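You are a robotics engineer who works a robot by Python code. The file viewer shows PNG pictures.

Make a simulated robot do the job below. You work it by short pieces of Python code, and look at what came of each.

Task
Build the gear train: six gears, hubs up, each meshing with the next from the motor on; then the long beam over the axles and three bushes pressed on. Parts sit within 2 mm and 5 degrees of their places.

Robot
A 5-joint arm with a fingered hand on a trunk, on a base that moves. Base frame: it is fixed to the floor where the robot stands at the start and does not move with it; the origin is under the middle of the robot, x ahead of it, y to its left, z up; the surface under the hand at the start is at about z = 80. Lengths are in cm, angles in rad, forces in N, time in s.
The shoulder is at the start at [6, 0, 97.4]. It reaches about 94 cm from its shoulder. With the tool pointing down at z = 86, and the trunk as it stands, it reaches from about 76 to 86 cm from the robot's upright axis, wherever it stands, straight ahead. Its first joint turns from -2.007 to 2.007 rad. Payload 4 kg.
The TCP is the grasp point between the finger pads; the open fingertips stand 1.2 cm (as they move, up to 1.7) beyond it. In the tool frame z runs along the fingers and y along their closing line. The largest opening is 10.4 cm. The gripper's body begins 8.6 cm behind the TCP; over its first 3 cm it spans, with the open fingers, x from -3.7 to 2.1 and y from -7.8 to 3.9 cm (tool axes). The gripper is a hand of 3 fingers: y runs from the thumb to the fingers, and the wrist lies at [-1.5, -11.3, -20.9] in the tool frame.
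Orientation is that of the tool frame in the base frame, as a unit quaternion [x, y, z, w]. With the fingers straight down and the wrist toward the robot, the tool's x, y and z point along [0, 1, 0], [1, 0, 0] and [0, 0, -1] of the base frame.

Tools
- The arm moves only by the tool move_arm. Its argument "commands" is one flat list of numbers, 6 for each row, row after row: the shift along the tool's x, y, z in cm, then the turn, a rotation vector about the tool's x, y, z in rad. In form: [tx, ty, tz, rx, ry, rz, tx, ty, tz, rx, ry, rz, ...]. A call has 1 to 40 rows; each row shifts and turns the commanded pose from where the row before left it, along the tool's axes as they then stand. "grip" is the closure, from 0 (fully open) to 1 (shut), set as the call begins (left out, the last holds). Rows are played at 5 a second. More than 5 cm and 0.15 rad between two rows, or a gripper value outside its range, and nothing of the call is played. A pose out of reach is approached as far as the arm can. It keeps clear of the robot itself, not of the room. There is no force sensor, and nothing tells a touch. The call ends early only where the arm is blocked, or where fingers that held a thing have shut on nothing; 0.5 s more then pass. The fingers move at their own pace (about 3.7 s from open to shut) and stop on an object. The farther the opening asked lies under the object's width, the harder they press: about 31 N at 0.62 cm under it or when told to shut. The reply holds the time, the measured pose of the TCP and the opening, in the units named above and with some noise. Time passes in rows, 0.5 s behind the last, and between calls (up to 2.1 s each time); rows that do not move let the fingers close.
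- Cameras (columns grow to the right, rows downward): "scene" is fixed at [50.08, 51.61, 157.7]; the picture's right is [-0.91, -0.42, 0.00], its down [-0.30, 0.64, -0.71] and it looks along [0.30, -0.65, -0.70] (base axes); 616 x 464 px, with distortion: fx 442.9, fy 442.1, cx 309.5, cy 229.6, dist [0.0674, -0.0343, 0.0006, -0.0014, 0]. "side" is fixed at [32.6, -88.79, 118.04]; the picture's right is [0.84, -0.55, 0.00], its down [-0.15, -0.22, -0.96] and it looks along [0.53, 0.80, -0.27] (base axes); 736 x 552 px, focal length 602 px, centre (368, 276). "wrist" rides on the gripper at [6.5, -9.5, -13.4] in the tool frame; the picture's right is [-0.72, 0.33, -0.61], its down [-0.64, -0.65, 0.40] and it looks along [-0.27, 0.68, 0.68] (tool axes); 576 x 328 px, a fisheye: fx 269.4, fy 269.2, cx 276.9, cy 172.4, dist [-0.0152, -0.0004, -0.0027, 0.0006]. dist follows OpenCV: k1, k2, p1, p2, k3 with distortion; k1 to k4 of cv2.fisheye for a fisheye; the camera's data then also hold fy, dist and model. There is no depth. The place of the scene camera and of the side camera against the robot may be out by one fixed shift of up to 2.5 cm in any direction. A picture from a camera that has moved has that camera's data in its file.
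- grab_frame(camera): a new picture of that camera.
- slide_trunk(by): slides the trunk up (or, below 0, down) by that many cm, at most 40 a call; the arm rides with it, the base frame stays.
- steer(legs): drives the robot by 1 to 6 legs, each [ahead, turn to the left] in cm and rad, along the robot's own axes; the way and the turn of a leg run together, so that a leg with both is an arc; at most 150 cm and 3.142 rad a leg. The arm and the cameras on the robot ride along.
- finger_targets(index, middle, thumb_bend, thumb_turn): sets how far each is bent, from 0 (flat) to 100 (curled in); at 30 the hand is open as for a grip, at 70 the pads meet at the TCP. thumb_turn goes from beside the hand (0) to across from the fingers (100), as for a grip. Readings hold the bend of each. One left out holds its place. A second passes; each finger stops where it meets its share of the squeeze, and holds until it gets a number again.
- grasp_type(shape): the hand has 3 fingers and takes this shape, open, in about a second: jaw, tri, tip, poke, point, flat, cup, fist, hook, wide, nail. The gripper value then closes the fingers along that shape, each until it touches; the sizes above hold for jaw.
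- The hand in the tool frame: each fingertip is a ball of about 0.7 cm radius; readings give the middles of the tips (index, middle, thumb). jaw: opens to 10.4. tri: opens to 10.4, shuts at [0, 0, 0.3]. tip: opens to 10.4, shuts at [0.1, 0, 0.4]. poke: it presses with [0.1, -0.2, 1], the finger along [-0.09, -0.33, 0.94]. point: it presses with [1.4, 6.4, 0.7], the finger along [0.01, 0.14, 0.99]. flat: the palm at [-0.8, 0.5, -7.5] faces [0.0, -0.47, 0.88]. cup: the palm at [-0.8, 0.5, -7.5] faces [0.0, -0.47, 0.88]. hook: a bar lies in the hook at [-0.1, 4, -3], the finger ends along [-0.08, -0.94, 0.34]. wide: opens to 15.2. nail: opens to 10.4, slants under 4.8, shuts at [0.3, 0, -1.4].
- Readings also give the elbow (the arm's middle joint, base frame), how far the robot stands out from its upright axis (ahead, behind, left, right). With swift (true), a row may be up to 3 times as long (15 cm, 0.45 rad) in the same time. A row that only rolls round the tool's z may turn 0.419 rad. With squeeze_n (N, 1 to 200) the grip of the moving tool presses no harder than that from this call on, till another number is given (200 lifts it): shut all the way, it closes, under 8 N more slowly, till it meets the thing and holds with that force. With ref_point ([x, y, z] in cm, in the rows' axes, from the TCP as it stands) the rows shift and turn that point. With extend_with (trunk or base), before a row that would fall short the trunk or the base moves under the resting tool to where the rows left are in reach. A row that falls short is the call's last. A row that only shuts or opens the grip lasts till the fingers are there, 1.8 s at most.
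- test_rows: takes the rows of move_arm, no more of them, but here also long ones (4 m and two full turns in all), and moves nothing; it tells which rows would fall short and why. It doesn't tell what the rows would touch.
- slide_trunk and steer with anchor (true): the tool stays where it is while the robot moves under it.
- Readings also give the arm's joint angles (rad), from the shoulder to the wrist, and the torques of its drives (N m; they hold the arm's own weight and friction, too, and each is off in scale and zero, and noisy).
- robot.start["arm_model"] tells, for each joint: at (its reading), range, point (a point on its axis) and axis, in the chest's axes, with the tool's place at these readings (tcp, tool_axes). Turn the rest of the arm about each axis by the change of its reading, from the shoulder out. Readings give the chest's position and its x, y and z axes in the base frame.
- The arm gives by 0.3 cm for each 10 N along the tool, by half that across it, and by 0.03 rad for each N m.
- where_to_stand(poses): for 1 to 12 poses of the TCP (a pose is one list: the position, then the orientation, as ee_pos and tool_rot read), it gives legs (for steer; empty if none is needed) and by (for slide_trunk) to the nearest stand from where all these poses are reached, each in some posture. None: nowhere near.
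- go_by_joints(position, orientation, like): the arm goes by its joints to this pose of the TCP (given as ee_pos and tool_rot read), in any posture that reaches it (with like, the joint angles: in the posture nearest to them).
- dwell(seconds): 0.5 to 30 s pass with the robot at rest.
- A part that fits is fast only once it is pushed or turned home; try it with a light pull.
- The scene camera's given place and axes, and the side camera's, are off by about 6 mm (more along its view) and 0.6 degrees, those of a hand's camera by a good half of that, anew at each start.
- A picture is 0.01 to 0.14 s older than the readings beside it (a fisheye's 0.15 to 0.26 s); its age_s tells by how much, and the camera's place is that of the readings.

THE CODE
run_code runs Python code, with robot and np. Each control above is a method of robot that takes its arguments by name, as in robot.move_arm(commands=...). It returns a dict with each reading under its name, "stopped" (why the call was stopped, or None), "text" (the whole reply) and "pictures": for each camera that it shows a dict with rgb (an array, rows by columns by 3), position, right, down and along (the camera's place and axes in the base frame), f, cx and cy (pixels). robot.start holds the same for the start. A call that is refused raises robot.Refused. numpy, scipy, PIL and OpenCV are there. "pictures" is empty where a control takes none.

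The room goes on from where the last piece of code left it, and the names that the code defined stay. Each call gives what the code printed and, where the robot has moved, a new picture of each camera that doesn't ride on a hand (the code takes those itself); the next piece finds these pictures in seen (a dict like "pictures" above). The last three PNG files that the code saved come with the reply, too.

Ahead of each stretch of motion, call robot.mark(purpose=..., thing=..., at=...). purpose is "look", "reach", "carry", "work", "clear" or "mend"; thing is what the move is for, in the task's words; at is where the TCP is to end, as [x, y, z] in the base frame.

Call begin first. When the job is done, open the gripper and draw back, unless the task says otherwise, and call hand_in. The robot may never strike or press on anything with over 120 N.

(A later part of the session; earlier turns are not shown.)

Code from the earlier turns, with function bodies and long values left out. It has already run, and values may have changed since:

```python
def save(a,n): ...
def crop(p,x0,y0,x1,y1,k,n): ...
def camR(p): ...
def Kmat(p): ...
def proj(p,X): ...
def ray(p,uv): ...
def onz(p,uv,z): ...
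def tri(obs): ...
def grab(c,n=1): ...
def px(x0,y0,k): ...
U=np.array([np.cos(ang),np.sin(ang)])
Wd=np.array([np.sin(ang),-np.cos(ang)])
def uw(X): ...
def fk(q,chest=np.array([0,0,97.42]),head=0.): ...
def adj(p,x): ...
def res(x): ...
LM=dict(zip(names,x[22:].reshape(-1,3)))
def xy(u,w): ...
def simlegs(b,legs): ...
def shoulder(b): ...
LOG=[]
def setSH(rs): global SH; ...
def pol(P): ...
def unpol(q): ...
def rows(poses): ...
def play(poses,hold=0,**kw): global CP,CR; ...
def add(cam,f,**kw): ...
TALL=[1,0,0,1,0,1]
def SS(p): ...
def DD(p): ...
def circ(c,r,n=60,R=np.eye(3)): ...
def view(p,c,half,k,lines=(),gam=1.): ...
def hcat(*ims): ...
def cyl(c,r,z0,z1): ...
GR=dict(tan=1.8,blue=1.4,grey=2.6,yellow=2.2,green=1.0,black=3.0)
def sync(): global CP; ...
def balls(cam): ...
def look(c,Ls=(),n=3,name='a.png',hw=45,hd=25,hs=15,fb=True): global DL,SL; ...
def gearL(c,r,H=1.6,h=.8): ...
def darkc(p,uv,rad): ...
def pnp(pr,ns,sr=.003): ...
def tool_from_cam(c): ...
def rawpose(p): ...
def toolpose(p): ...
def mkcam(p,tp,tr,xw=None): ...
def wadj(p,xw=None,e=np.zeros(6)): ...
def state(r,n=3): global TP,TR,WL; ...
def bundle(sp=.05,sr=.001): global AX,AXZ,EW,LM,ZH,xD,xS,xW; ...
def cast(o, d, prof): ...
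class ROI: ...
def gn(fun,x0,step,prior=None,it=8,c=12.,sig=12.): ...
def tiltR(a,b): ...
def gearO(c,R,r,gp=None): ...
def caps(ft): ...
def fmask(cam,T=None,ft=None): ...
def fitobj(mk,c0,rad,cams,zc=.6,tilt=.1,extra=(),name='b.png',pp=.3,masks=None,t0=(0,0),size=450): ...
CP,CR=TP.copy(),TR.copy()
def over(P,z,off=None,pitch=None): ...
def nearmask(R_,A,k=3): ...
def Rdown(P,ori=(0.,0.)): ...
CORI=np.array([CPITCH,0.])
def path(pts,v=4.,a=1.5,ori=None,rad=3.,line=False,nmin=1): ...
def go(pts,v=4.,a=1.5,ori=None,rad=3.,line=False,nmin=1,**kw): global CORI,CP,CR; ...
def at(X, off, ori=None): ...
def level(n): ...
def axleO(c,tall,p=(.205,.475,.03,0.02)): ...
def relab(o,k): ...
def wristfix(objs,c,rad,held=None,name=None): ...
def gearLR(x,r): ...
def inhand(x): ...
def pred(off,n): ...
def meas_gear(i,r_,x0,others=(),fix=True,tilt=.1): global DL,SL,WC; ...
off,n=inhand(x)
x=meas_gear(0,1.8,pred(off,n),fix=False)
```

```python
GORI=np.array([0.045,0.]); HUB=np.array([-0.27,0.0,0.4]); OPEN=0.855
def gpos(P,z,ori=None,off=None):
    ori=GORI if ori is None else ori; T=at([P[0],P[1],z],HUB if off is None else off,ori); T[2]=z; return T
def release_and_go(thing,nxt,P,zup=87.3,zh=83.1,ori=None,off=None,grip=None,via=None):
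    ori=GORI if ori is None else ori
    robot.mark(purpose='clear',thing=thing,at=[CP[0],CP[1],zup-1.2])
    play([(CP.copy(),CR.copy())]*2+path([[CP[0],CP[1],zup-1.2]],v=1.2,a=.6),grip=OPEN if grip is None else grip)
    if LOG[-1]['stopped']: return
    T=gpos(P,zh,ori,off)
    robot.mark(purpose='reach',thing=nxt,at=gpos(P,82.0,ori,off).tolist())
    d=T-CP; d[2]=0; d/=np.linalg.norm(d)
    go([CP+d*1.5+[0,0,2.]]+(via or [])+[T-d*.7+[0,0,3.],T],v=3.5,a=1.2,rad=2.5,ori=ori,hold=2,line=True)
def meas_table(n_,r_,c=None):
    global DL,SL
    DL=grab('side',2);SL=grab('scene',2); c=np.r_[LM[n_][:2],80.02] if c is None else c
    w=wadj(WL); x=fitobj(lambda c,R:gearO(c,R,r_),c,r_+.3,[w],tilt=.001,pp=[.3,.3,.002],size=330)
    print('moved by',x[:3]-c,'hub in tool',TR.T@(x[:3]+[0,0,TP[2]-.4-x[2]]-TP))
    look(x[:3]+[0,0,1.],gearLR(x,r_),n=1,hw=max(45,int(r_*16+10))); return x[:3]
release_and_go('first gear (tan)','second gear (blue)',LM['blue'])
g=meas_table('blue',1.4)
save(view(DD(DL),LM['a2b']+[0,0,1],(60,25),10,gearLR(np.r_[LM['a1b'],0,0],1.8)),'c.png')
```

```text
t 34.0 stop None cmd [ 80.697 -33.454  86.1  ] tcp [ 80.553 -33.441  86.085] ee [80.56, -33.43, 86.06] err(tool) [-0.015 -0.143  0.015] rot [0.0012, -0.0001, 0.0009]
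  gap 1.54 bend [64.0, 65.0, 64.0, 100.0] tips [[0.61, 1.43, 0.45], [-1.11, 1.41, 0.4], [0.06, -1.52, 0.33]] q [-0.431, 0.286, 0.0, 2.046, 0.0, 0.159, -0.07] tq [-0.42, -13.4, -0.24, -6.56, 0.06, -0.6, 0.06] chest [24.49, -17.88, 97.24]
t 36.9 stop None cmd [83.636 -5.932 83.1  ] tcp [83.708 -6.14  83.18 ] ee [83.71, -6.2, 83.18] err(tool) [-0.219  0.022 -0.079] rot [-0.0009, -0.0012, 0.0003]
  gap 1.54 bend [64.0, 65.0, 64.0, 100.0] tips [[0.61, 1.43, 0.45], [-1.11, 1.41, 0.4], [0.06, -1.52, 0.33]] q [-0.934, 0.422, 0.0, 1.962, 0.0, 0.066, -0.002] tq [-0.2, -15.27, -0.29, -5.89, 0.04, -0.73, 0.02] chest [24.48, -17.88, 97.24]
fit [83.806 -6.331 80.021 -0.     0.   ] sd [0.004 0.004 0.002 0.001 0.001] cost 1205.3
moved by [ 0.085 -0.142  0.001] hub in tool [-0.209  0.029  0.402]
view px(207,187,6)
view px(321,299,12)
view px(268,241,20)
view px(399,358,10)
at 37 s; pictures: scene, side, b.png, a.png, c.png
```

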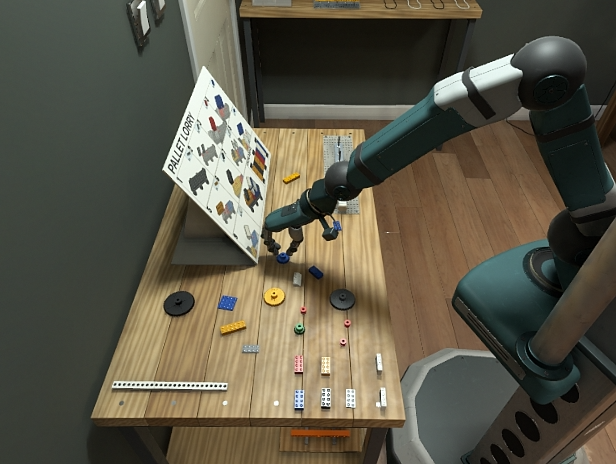

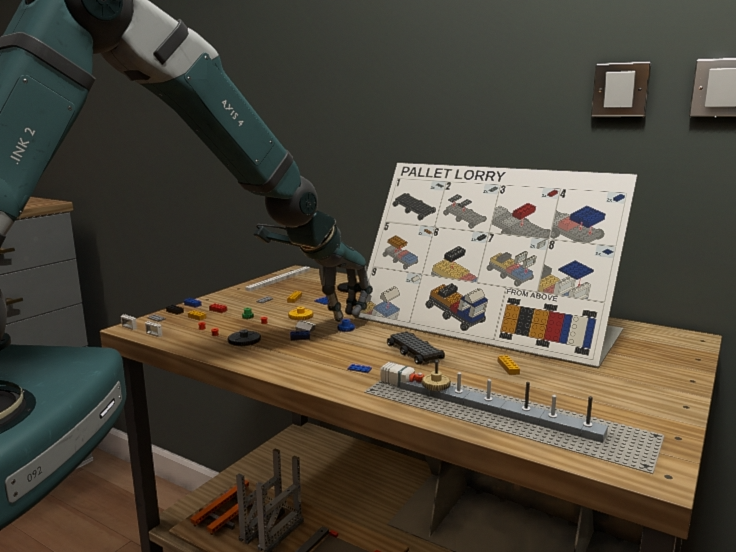

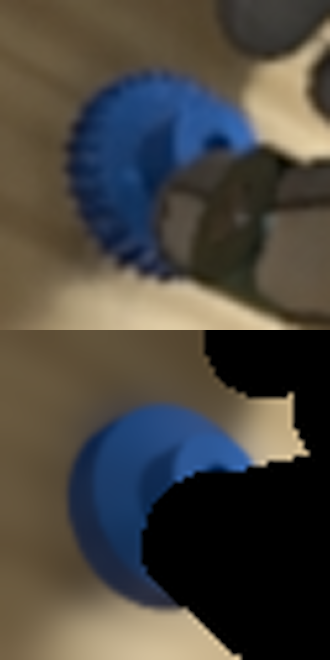

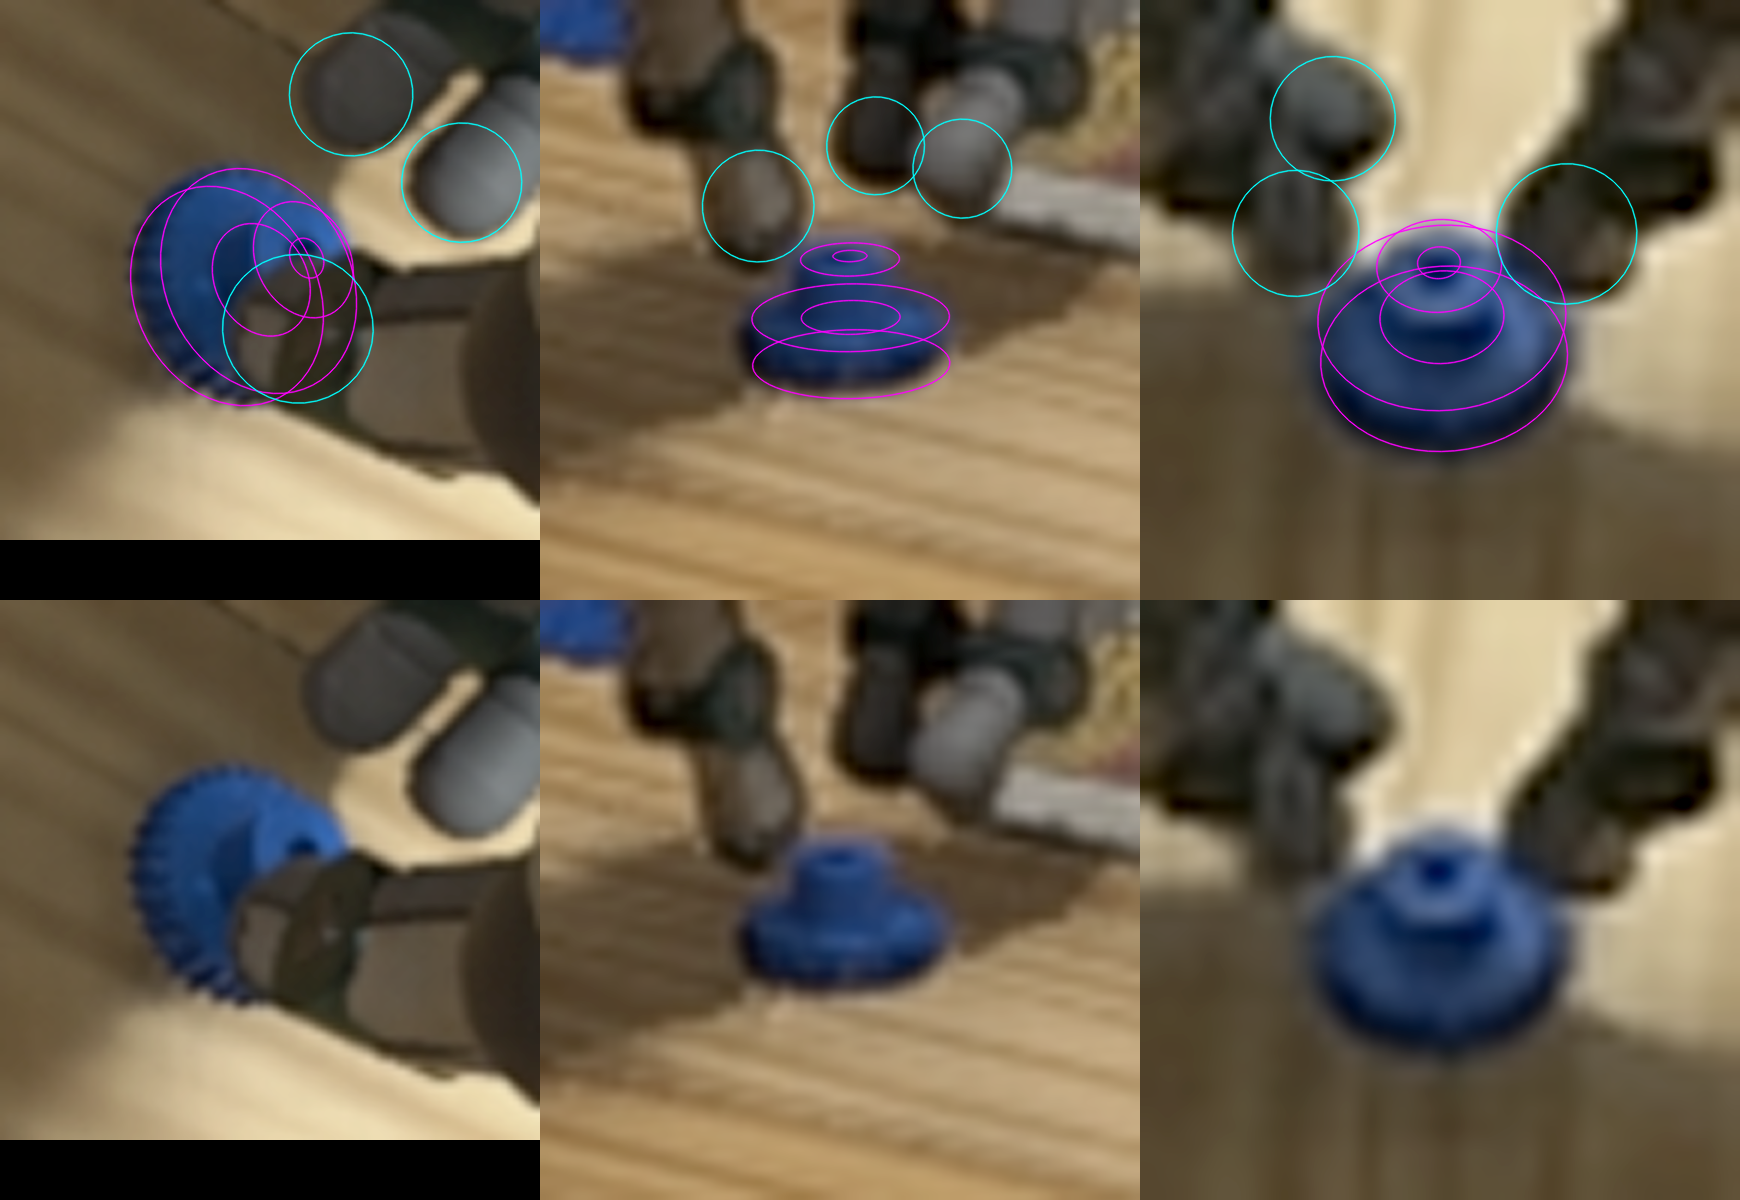

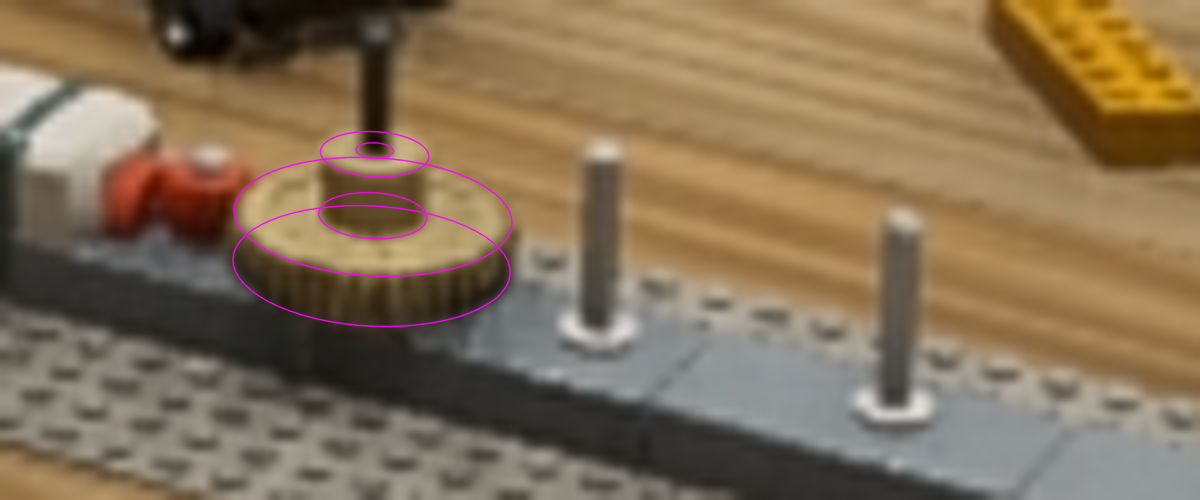

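```python
def grasp(g,zc=81.88,sq=6,off=None,ori=None):
    T=gpos(g,zc,ori,off); T[:2]+=(CP-TP)[:2]
    go([T],v=.4,a=.3,hold=0)
    play([],hold=3,grip=1.0,squeeze_n=sq)
def lift(thing,i,r_,dz=1.2):
    robot.mark(purpose='carry',thing=thing,at=gpos(AX[i],83.3).tolist())
    go([CP+[0,0,dz]],v=.4,a=.2,hold=0)
    c=TP+TR@np.array([-.2,0,1.9]); look(c+[0,0,1.],gearLR(np.r_[c,0,0],r_),fb=False,n=2,hw=max(45,int(r_*16+10)),hd=max(25,int(r_*8+8)))
grasp(g); Wg=WL
lift('second gear (blue)',1,1.4)
save(hcat(view(Wg,(262,225),45,7,gam=.7),view(WL,(262,225),45,7,gam=.7)),'b.png')
```

```text
t 38.2 stop None cmd [83.649 -5.866 81.88 ] tcp [83.603 -5.87  82.065] ee [83.62, -5.88, 82.07] err(tool) [ 0.008 -0.037 -0.187] rot [0.0004, 0.0011, 0.0015]
  gap 1.54 bend [64.0, 65.0, 64.0, 100.0] tips [[0.61, 1.43, 0.45], [-1.11, 1.41, 0.4], [0.06, -1.52, 0.33]] q [-0.937, 0.445, 0.0, 1.967, 0.0, 0.04, 0.002] tq [-0.4, -14.96, -0.25, -5.99, 0.03, -0.8, 0.03] chest [24.49, -17.87, 97.24]
t 39.6 stop None cmd [83.649 -5.866 81.88 ] tcp [83.615 -5.869 82.106] ee [83.63, -5.88, 82.1] err(tool) [ 0.005 -0.024 -0.227] rot [-0.0005, 0.0006, 0.0009]
  gap 0.66 bend [70.0, 67.0, 68.0, 100.0] tips [[0.49, 0.89, 0.42], [-1.08, 1.08, 0.47], [-0.04, -1.04, 0.32]] q [-0.937, 0.443, 0.0, 1.967, 0.0, 0.04, 0.0] tq [-0.32, -15.02, -0.26, -6.14, 0.04, -0.71, 0.02] chest [24.49, -17.87, 97.24]
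t 40.9 stop None cmd [83.649 -5.866 83.08 ] tcp [83.494 -5.802 83.226] ee [83.45, -5.78, 83.25] err(tool) [ 0.101 -0.128 -0.152] rot [-0.0002, 0.0008, 0.0007]
  gap 0.62 bend [70.0, 67.0, 68.0, 100.0] tips [[0.57, 0.82, 0.25], [-1.08, 1.08, 0.47], [0.11, -1.04, 0.29]] q [-0.937, 0.421, 0.0, 1.963, 0.0, 0.066, 0.0] tq [-0.23, -15.16, -0.17, -6.19, 0.03, -0.66, 0.02] chest [24.49, -17.87, 97.24]
view px(218,182,6)
view px(319,291,12)
view px(267,238,20)
view px(217,180,7)
view px(217,180,7)
at 41 s; pictures: scene, side, a.png, b.png
```

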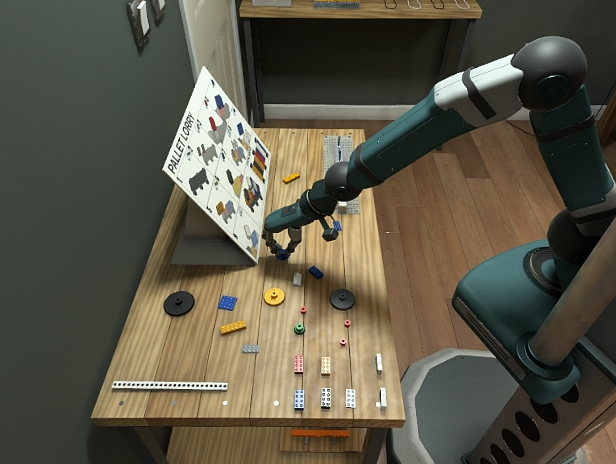

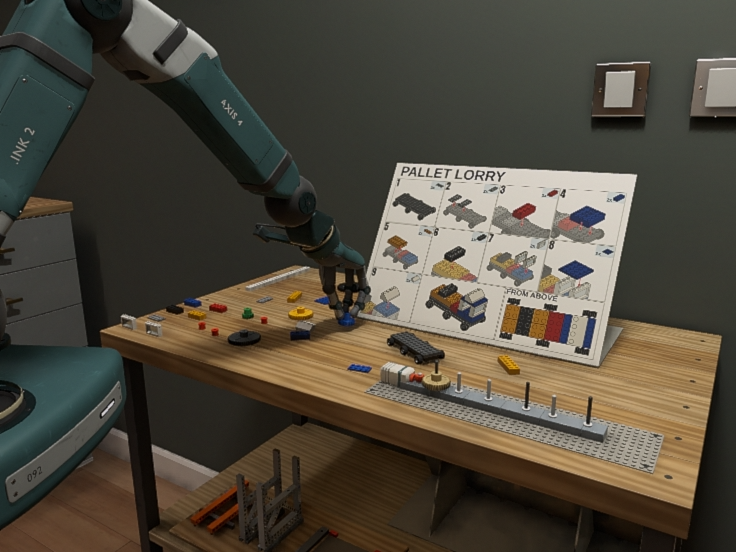

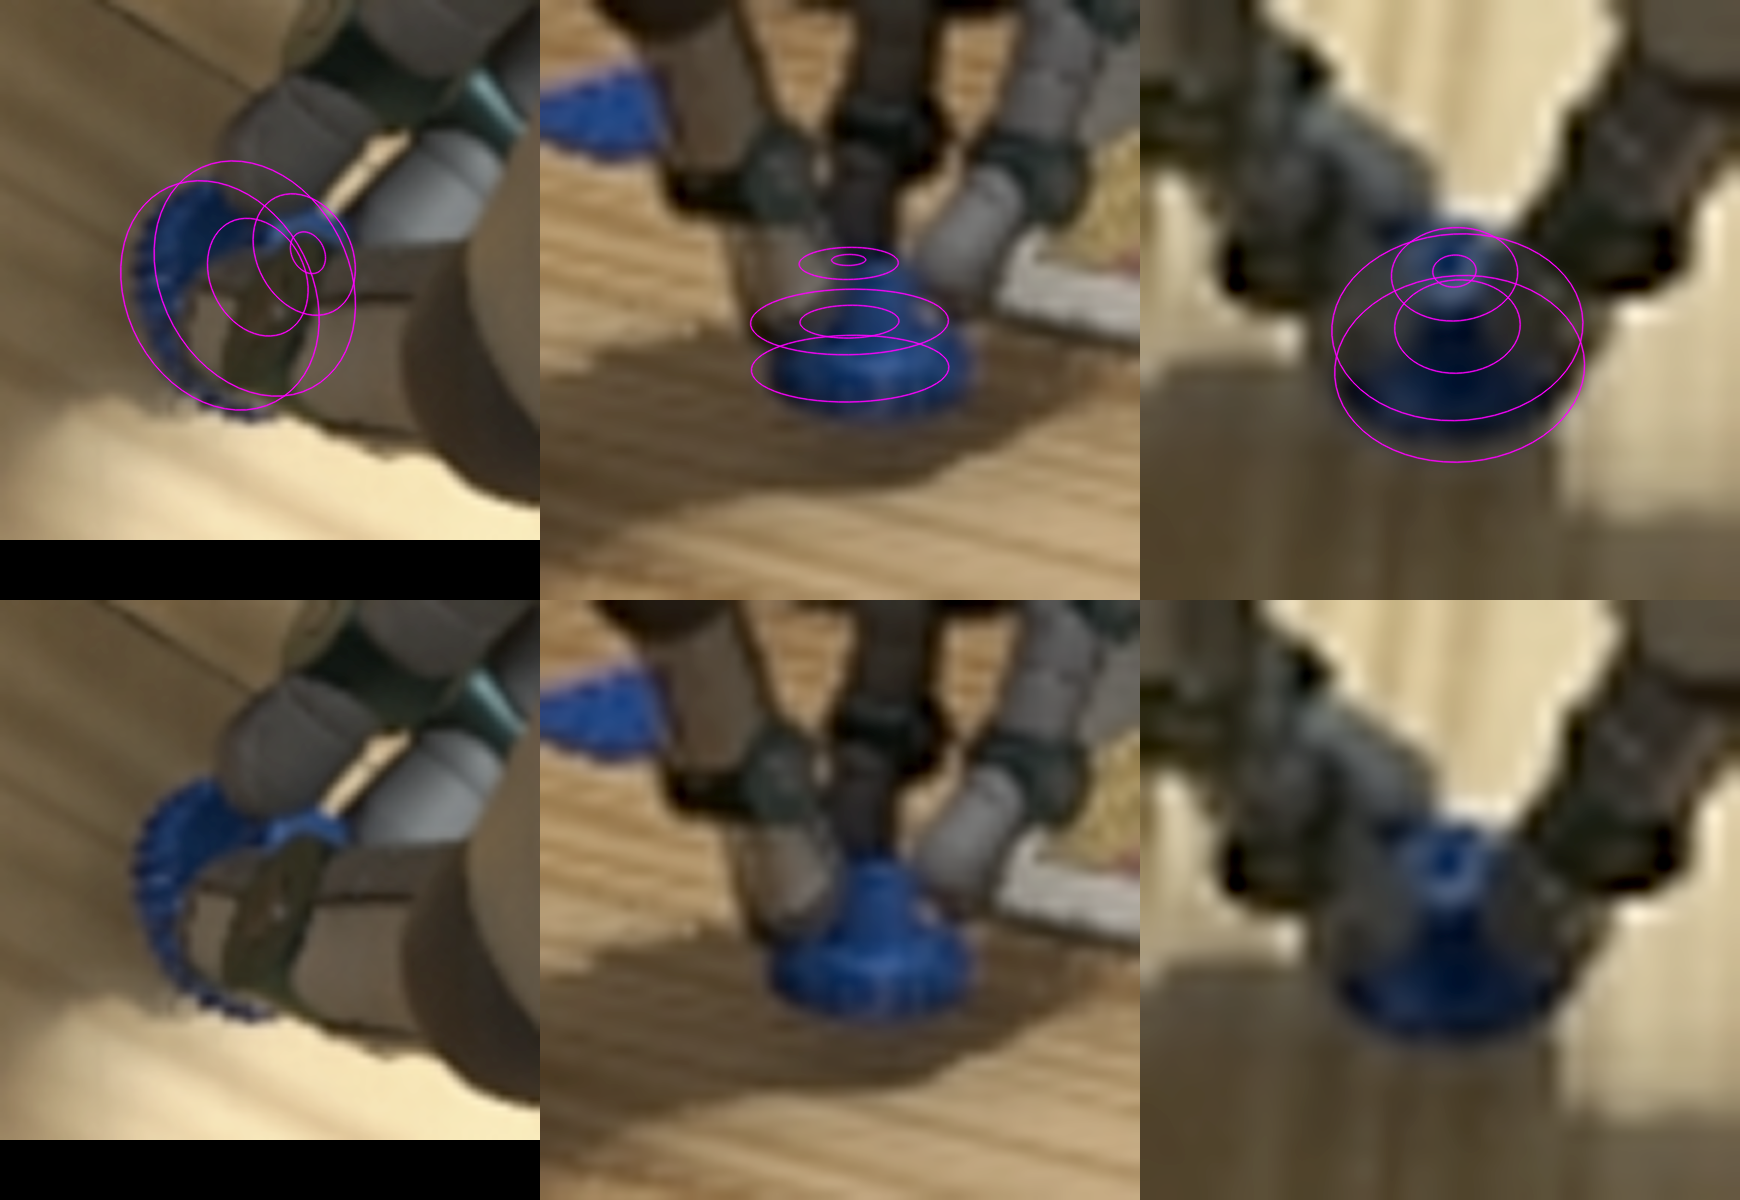

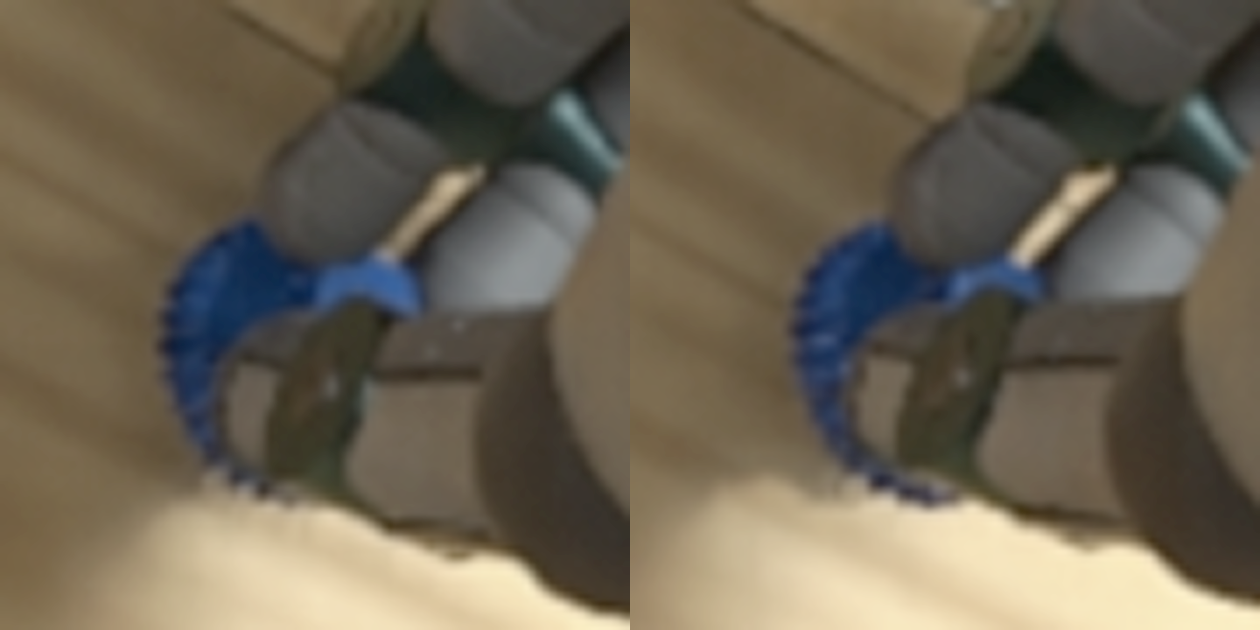

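```python
Wg2=WL
state(robot.dwell(seconds=1.0))
save(hcat(view(Wg,(262,228),30,10,gam=.7),view(Wg2,(262,228),30,10,gam=.7),view(WL,(262,228),30,10,gam=.7)),'c.png')
DL=grab('side',3);SL=grab('scene',3)
x=fitobj(lambda c,R:gearO(c,R,1.4),TP+TR@np.array([-.45,0.1,2.]),1.7,[wadj(WL),DD(DL),SS(SL)]); print(TR.T@(x[:3]-TP),TR.T@tiltR(*x[3:])[:,2])
```

```text
t 41.9 stop None cmd [83.649 -5.866 83.08 ] tcp [83.487 -5.802 83.216] ee [83.44, -5.78, 83.24] err(tool) [ 0.103 -0.135 -0.142] rot [-0.0002, 0.0008, 0.0007]
  gap 0.63 bend [70.0, 68.0, 68.0, 100.0] tips [[0.57, 0.82, 0.25], [-1.08, 1.08, 0.47], [0.11, -1.04, 0.29]] q [-0.937, 0.421, 0.0, 1.963, 0.0, 0.066, 0.0] tq [-0.28, -14.89, -0.09, -6.18, 0.06, -0.75, 0.03] chest [24.49, -17.87, 97.24]
view px(232,198,10)
view px(232,198,10)
view px(232,198,10)
fit [83.659 -6.11  81.137  0.093  0.089] sd [0.01  0.008 0.013 0.008 0.011] cost 3017.6
[-0.344 -0.005  2.08 ] [-0.111  0.107 -0.988]
at 42 s; pictures: scene, side, c.png, b.png
```

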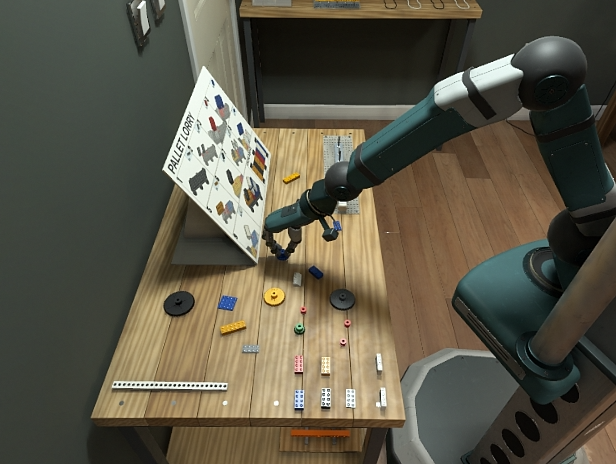

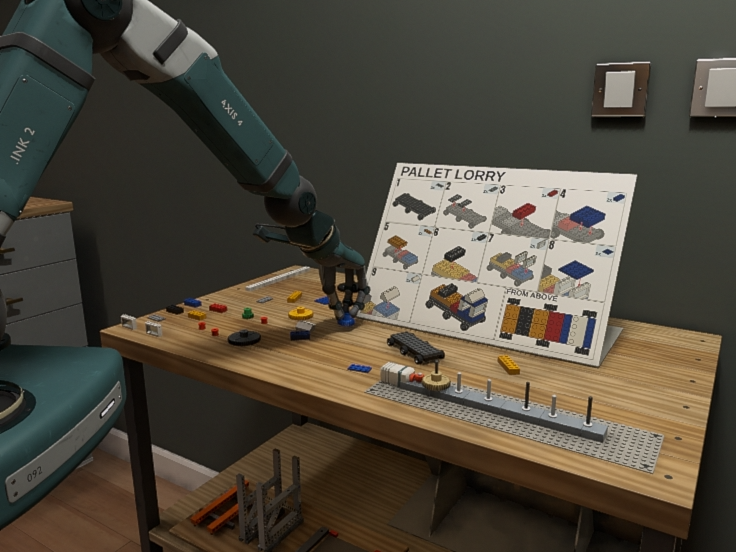

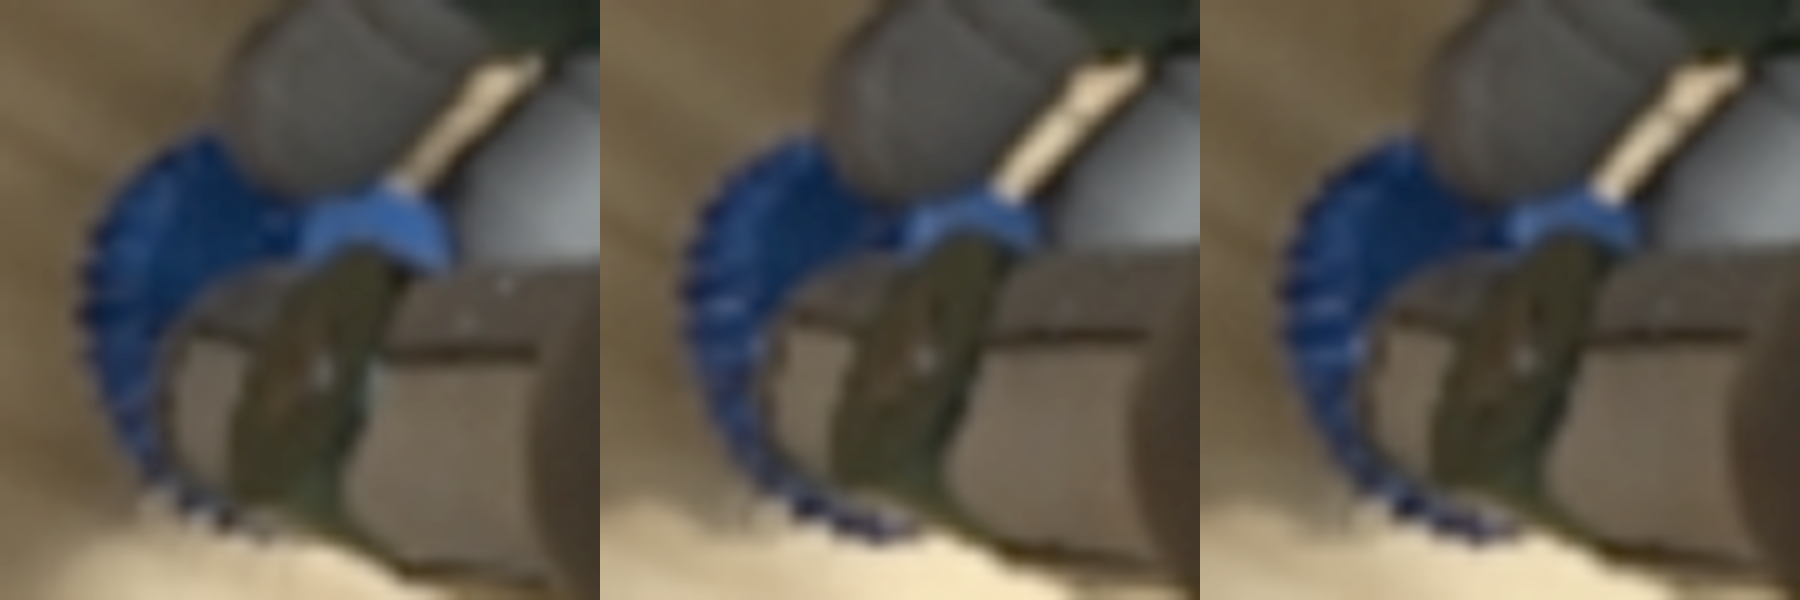

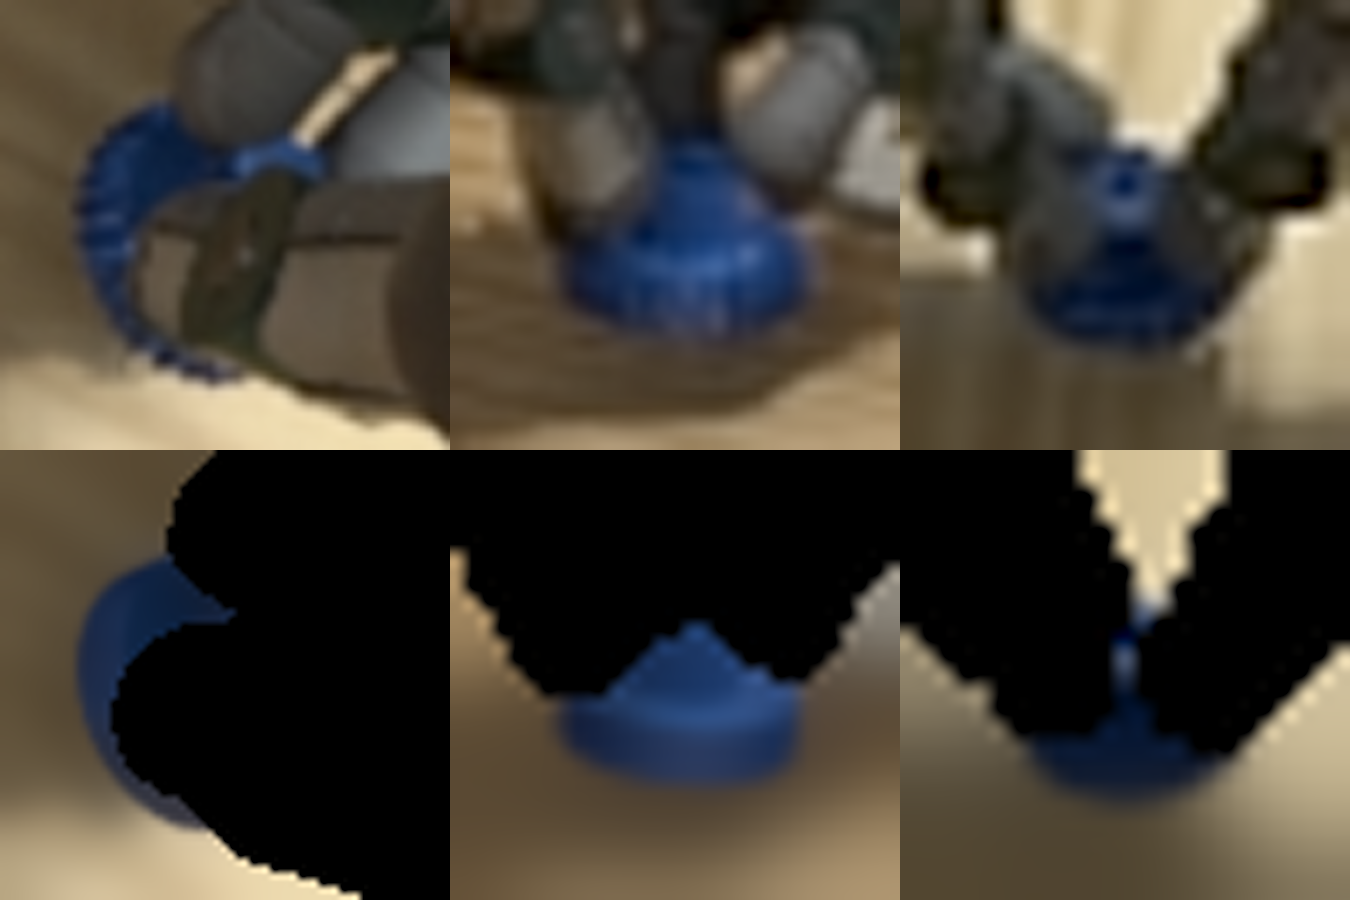

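```python
ORD=['tan','blue','grey','yellow','green','black']; NPL=1
def seat(i): return LM['a%db'%(i+1)]
def statics(i0,i1):
    o=[]
    for k in range(max(0,i0),min(6,i1+1)):
        o.append(relab(axleO(seat(k),TALL[k]),5))
        if k<NPL: g_=gearO(seat(k),np.eye(3),GR[ORD[k]]); o.append(g_[:3]+([1,1,2,3,4,4,4] if k%2 else [5,5,9,3,4,4,4],))
    return o
def meas_gear(i,x0,fix=True,tilt=.1):
    global DL,SL,WC
    r_=GR[ORD[i]]; DL=grab('side',3);SL=grab('scene',3); ab=seat(i); st=statics(i-1,i)
    WC=wristfix(st,(ab+2*seat(i-1))/3+[0,0,1],GR[ORD[i-1]]+1.8,gearO(x0[:3],tiltR(*x0[3:]),r_+.1),'c.png') if fix is True else wadj(WL) if fix is False else fix
    x=fitobj(lambda c,R:gearO(c,R,r_),x0[:3],r_+.3,[WC,DD(DL),SS(SL)],extra=[relab(o,5) for o in st],t0=x0[3:],tilt=tilt,size=330)
    print('vs axle top',x[:3]-AX[i],'above seat',x[2]-ab[2],'vs pred',x-x0)
    Ls=gearLR(x,r_)+[(circ(ab,.475),(0,255,0))]; c=x[:3]+[0,0,.6]; hw=int(r_*16+14); hd=int(r_*8+9); hs=int(r_*4+7)
    save(np.vstack([hcat(*[view(cm,c,h,300//h,L,.65) for cm,h in((WC,hw),(DD(DL),hd),(SS(SL),hs))]) for L in(Ls,())]),'a.png'); return x
off,n=TR.T@(x[:3]-TP),TR.T@tiltR(*x[3:])[:,2]; ori=CORI+.5*(level(n)-CORI); print(ori)
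T=at(AX[1]+[0,0,.6],off,ori)
r=go([CP+[0,-1,4],T+np.r_[2*U-1.5*Wd,1.2],T],v=2.5,a=.7,rad=2.5,ori=ori,hold=2,line=True)
x=meas_gear(1,pred(off,n))
```

```text
[ 0.08  -0.081]
t 45.8 stop None cmd [ 81.912 -36.115  86.553] tcp [ 81.818 -36.113  86.645] ee [81.81, -36.11, 86.65] err(tool) [-0.025 -0.084 -0.098] rot [0.0048, -0.0011, -0.0004]
  gap 0.64 bend [70.0, 68.0, 68.0, 100.0] tips [[0.6, 0.8, 0.43], [-1.08, 1.08, 0.47], [0.05, -1.11, 0.29]] q [-0.391, 0.304, 0.0, 2.033, 0.0, 0.084, -0.084] tq [0.08, -13.74, -0.12, -6.55, 0.03, -0.69, 0.0] chest [24.49, -17.88, 97.24]
wrist shift [-0.008  0.109 -0.055]
fit [ 81.796 -36.509  84.581   0.049   0.017] sd [0.004 0.005 0.005 0.005 0.005] cost 5650.3
vs axle top [-0.166  0.085  0.681] above seat 3.1220825486216626 vs pred [-0.166  0.085  0.081 -0.014  0.001]
view px(224,195,8)
view px(438,343,15)
view px(330,157,25)
view px(224,195,8)
view px(438,343,15)
view px(330,157,25)
at 46 s; pictures: scene, side, c.png, b.png, a.png
```

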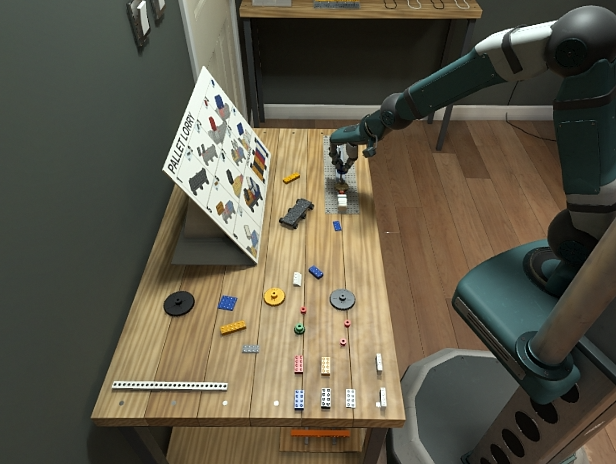

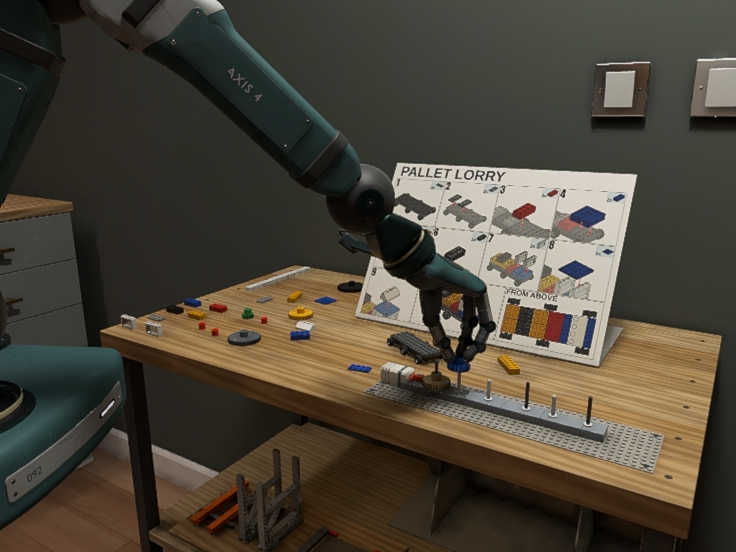

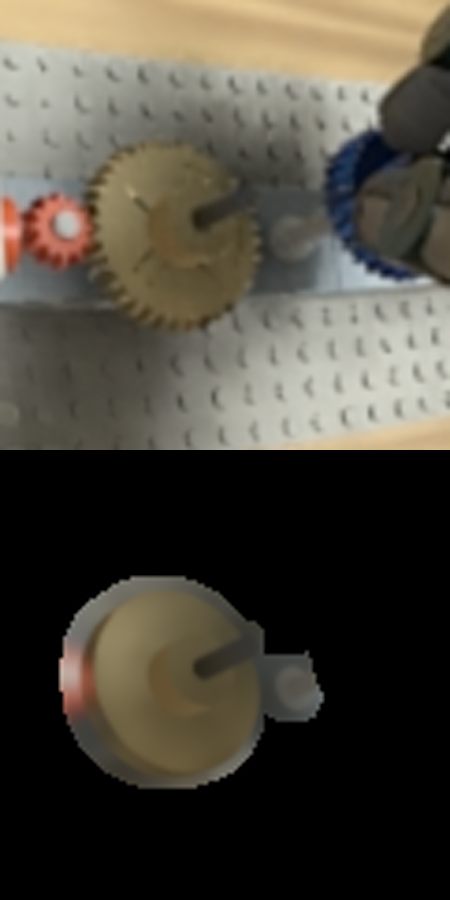

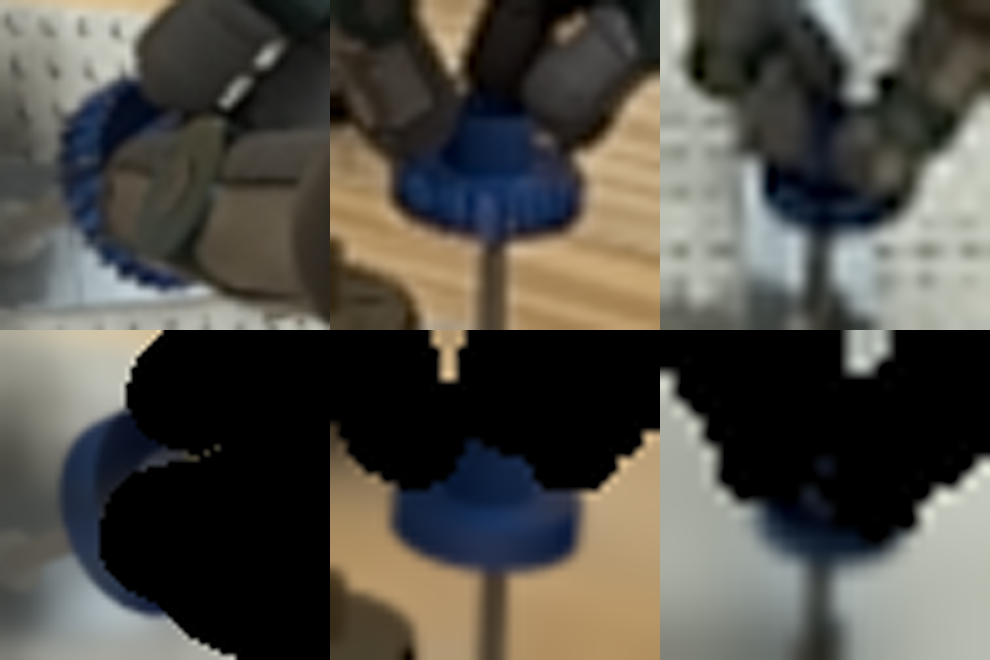

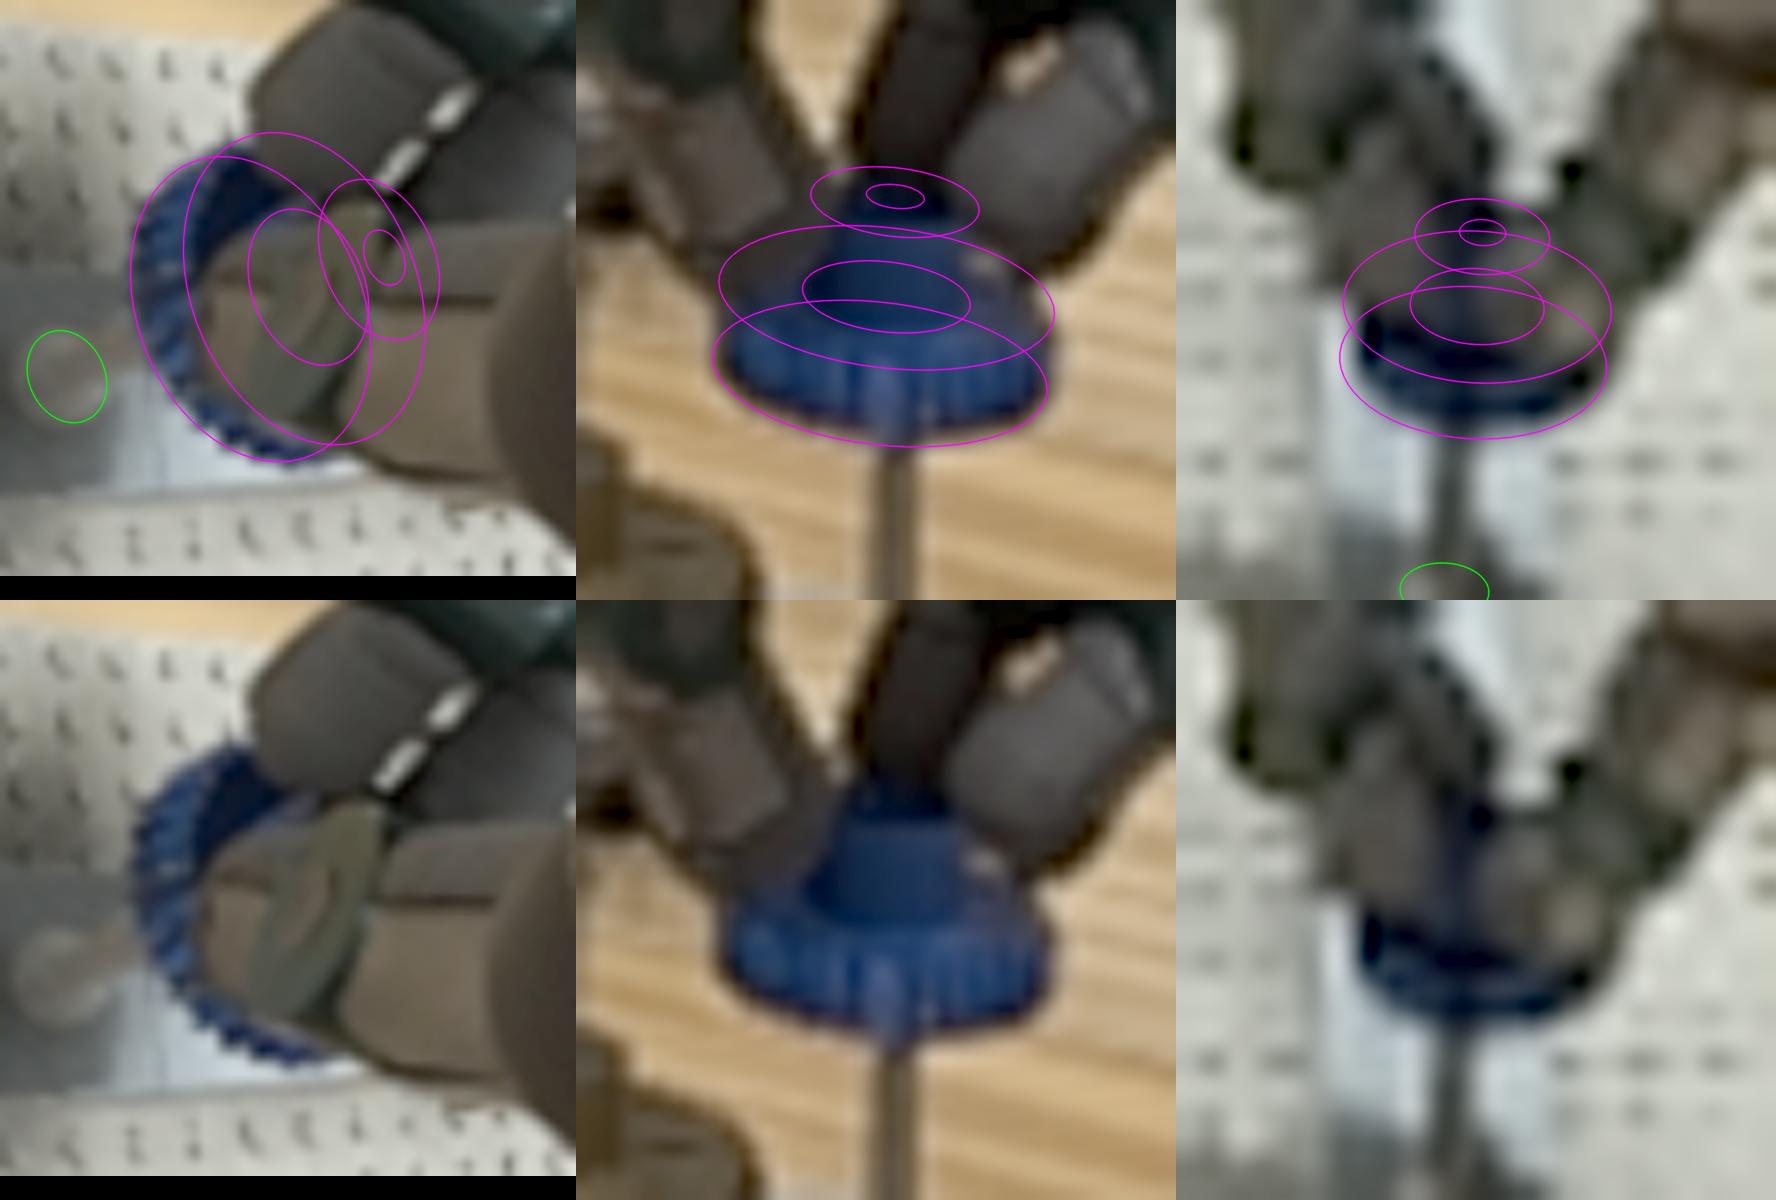

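```python
def shrink(x,k):
    y=np.array(x); y[3:]*=k; y[:3]=x[:3]+.4*(tiltR(*x[3:])[:,2]-tiltR(*y[3:])[:,2]); return y
off,n=inhand(shrink(x,.4)); ori=level(n); print(ori)
r=go([at(AX[1]+[0,0,.2],off,ori)],v=.3,a=.2,ori=ori,hold=2)
x=meas_gear(1,pred(off,n))
```

```text
[ 0.092 -0.106]
t 47.3 stop None cmd [ 82.051 -36.148  86.065] tcp [ 81.922 -36.131  86.151] ee [81.89, -36.14, 86.17] err(tool) [-0.016 -0.122 -0.096] rot [-0.0003, -0.0011, -0.0011]
  gap 0.45 bend [71.0, 70.0, 73.0, 100.0] tips [[0.56, 0.62, 0.32], [-1.15, 0.84, 0.29], [0.03, -0.61, 0.24]] q [-0.393, 0.312, 0.0, 2.044, 0.0, 0.047, -0.108] tq [-0.25, -13.57, -0.24, -6.48, 0.07, -0.82, 0.05] chest [24.49, -17.88, 97.24]
wrist shift [ 0.024  0.109 -0.042]
fit [ 82.016 -36.388  84.138   0.106   0.119] sd [0.015 0.017 0.012 0.008 0.011] cost 10408.1
vs axle top [0.055 0.206 0.238] above seat 2.678851598765249 vs pred [0.055 0.206 0.038 0.106 0.119]
view px(223,193,8)
view px(438,346,15)
view px(328,159,25)
view px(223,193,8)
view px(438,346,15)
view px(328,159,25)
at 47 s; pictures: scene, side, c.png, b.png, a.png
```

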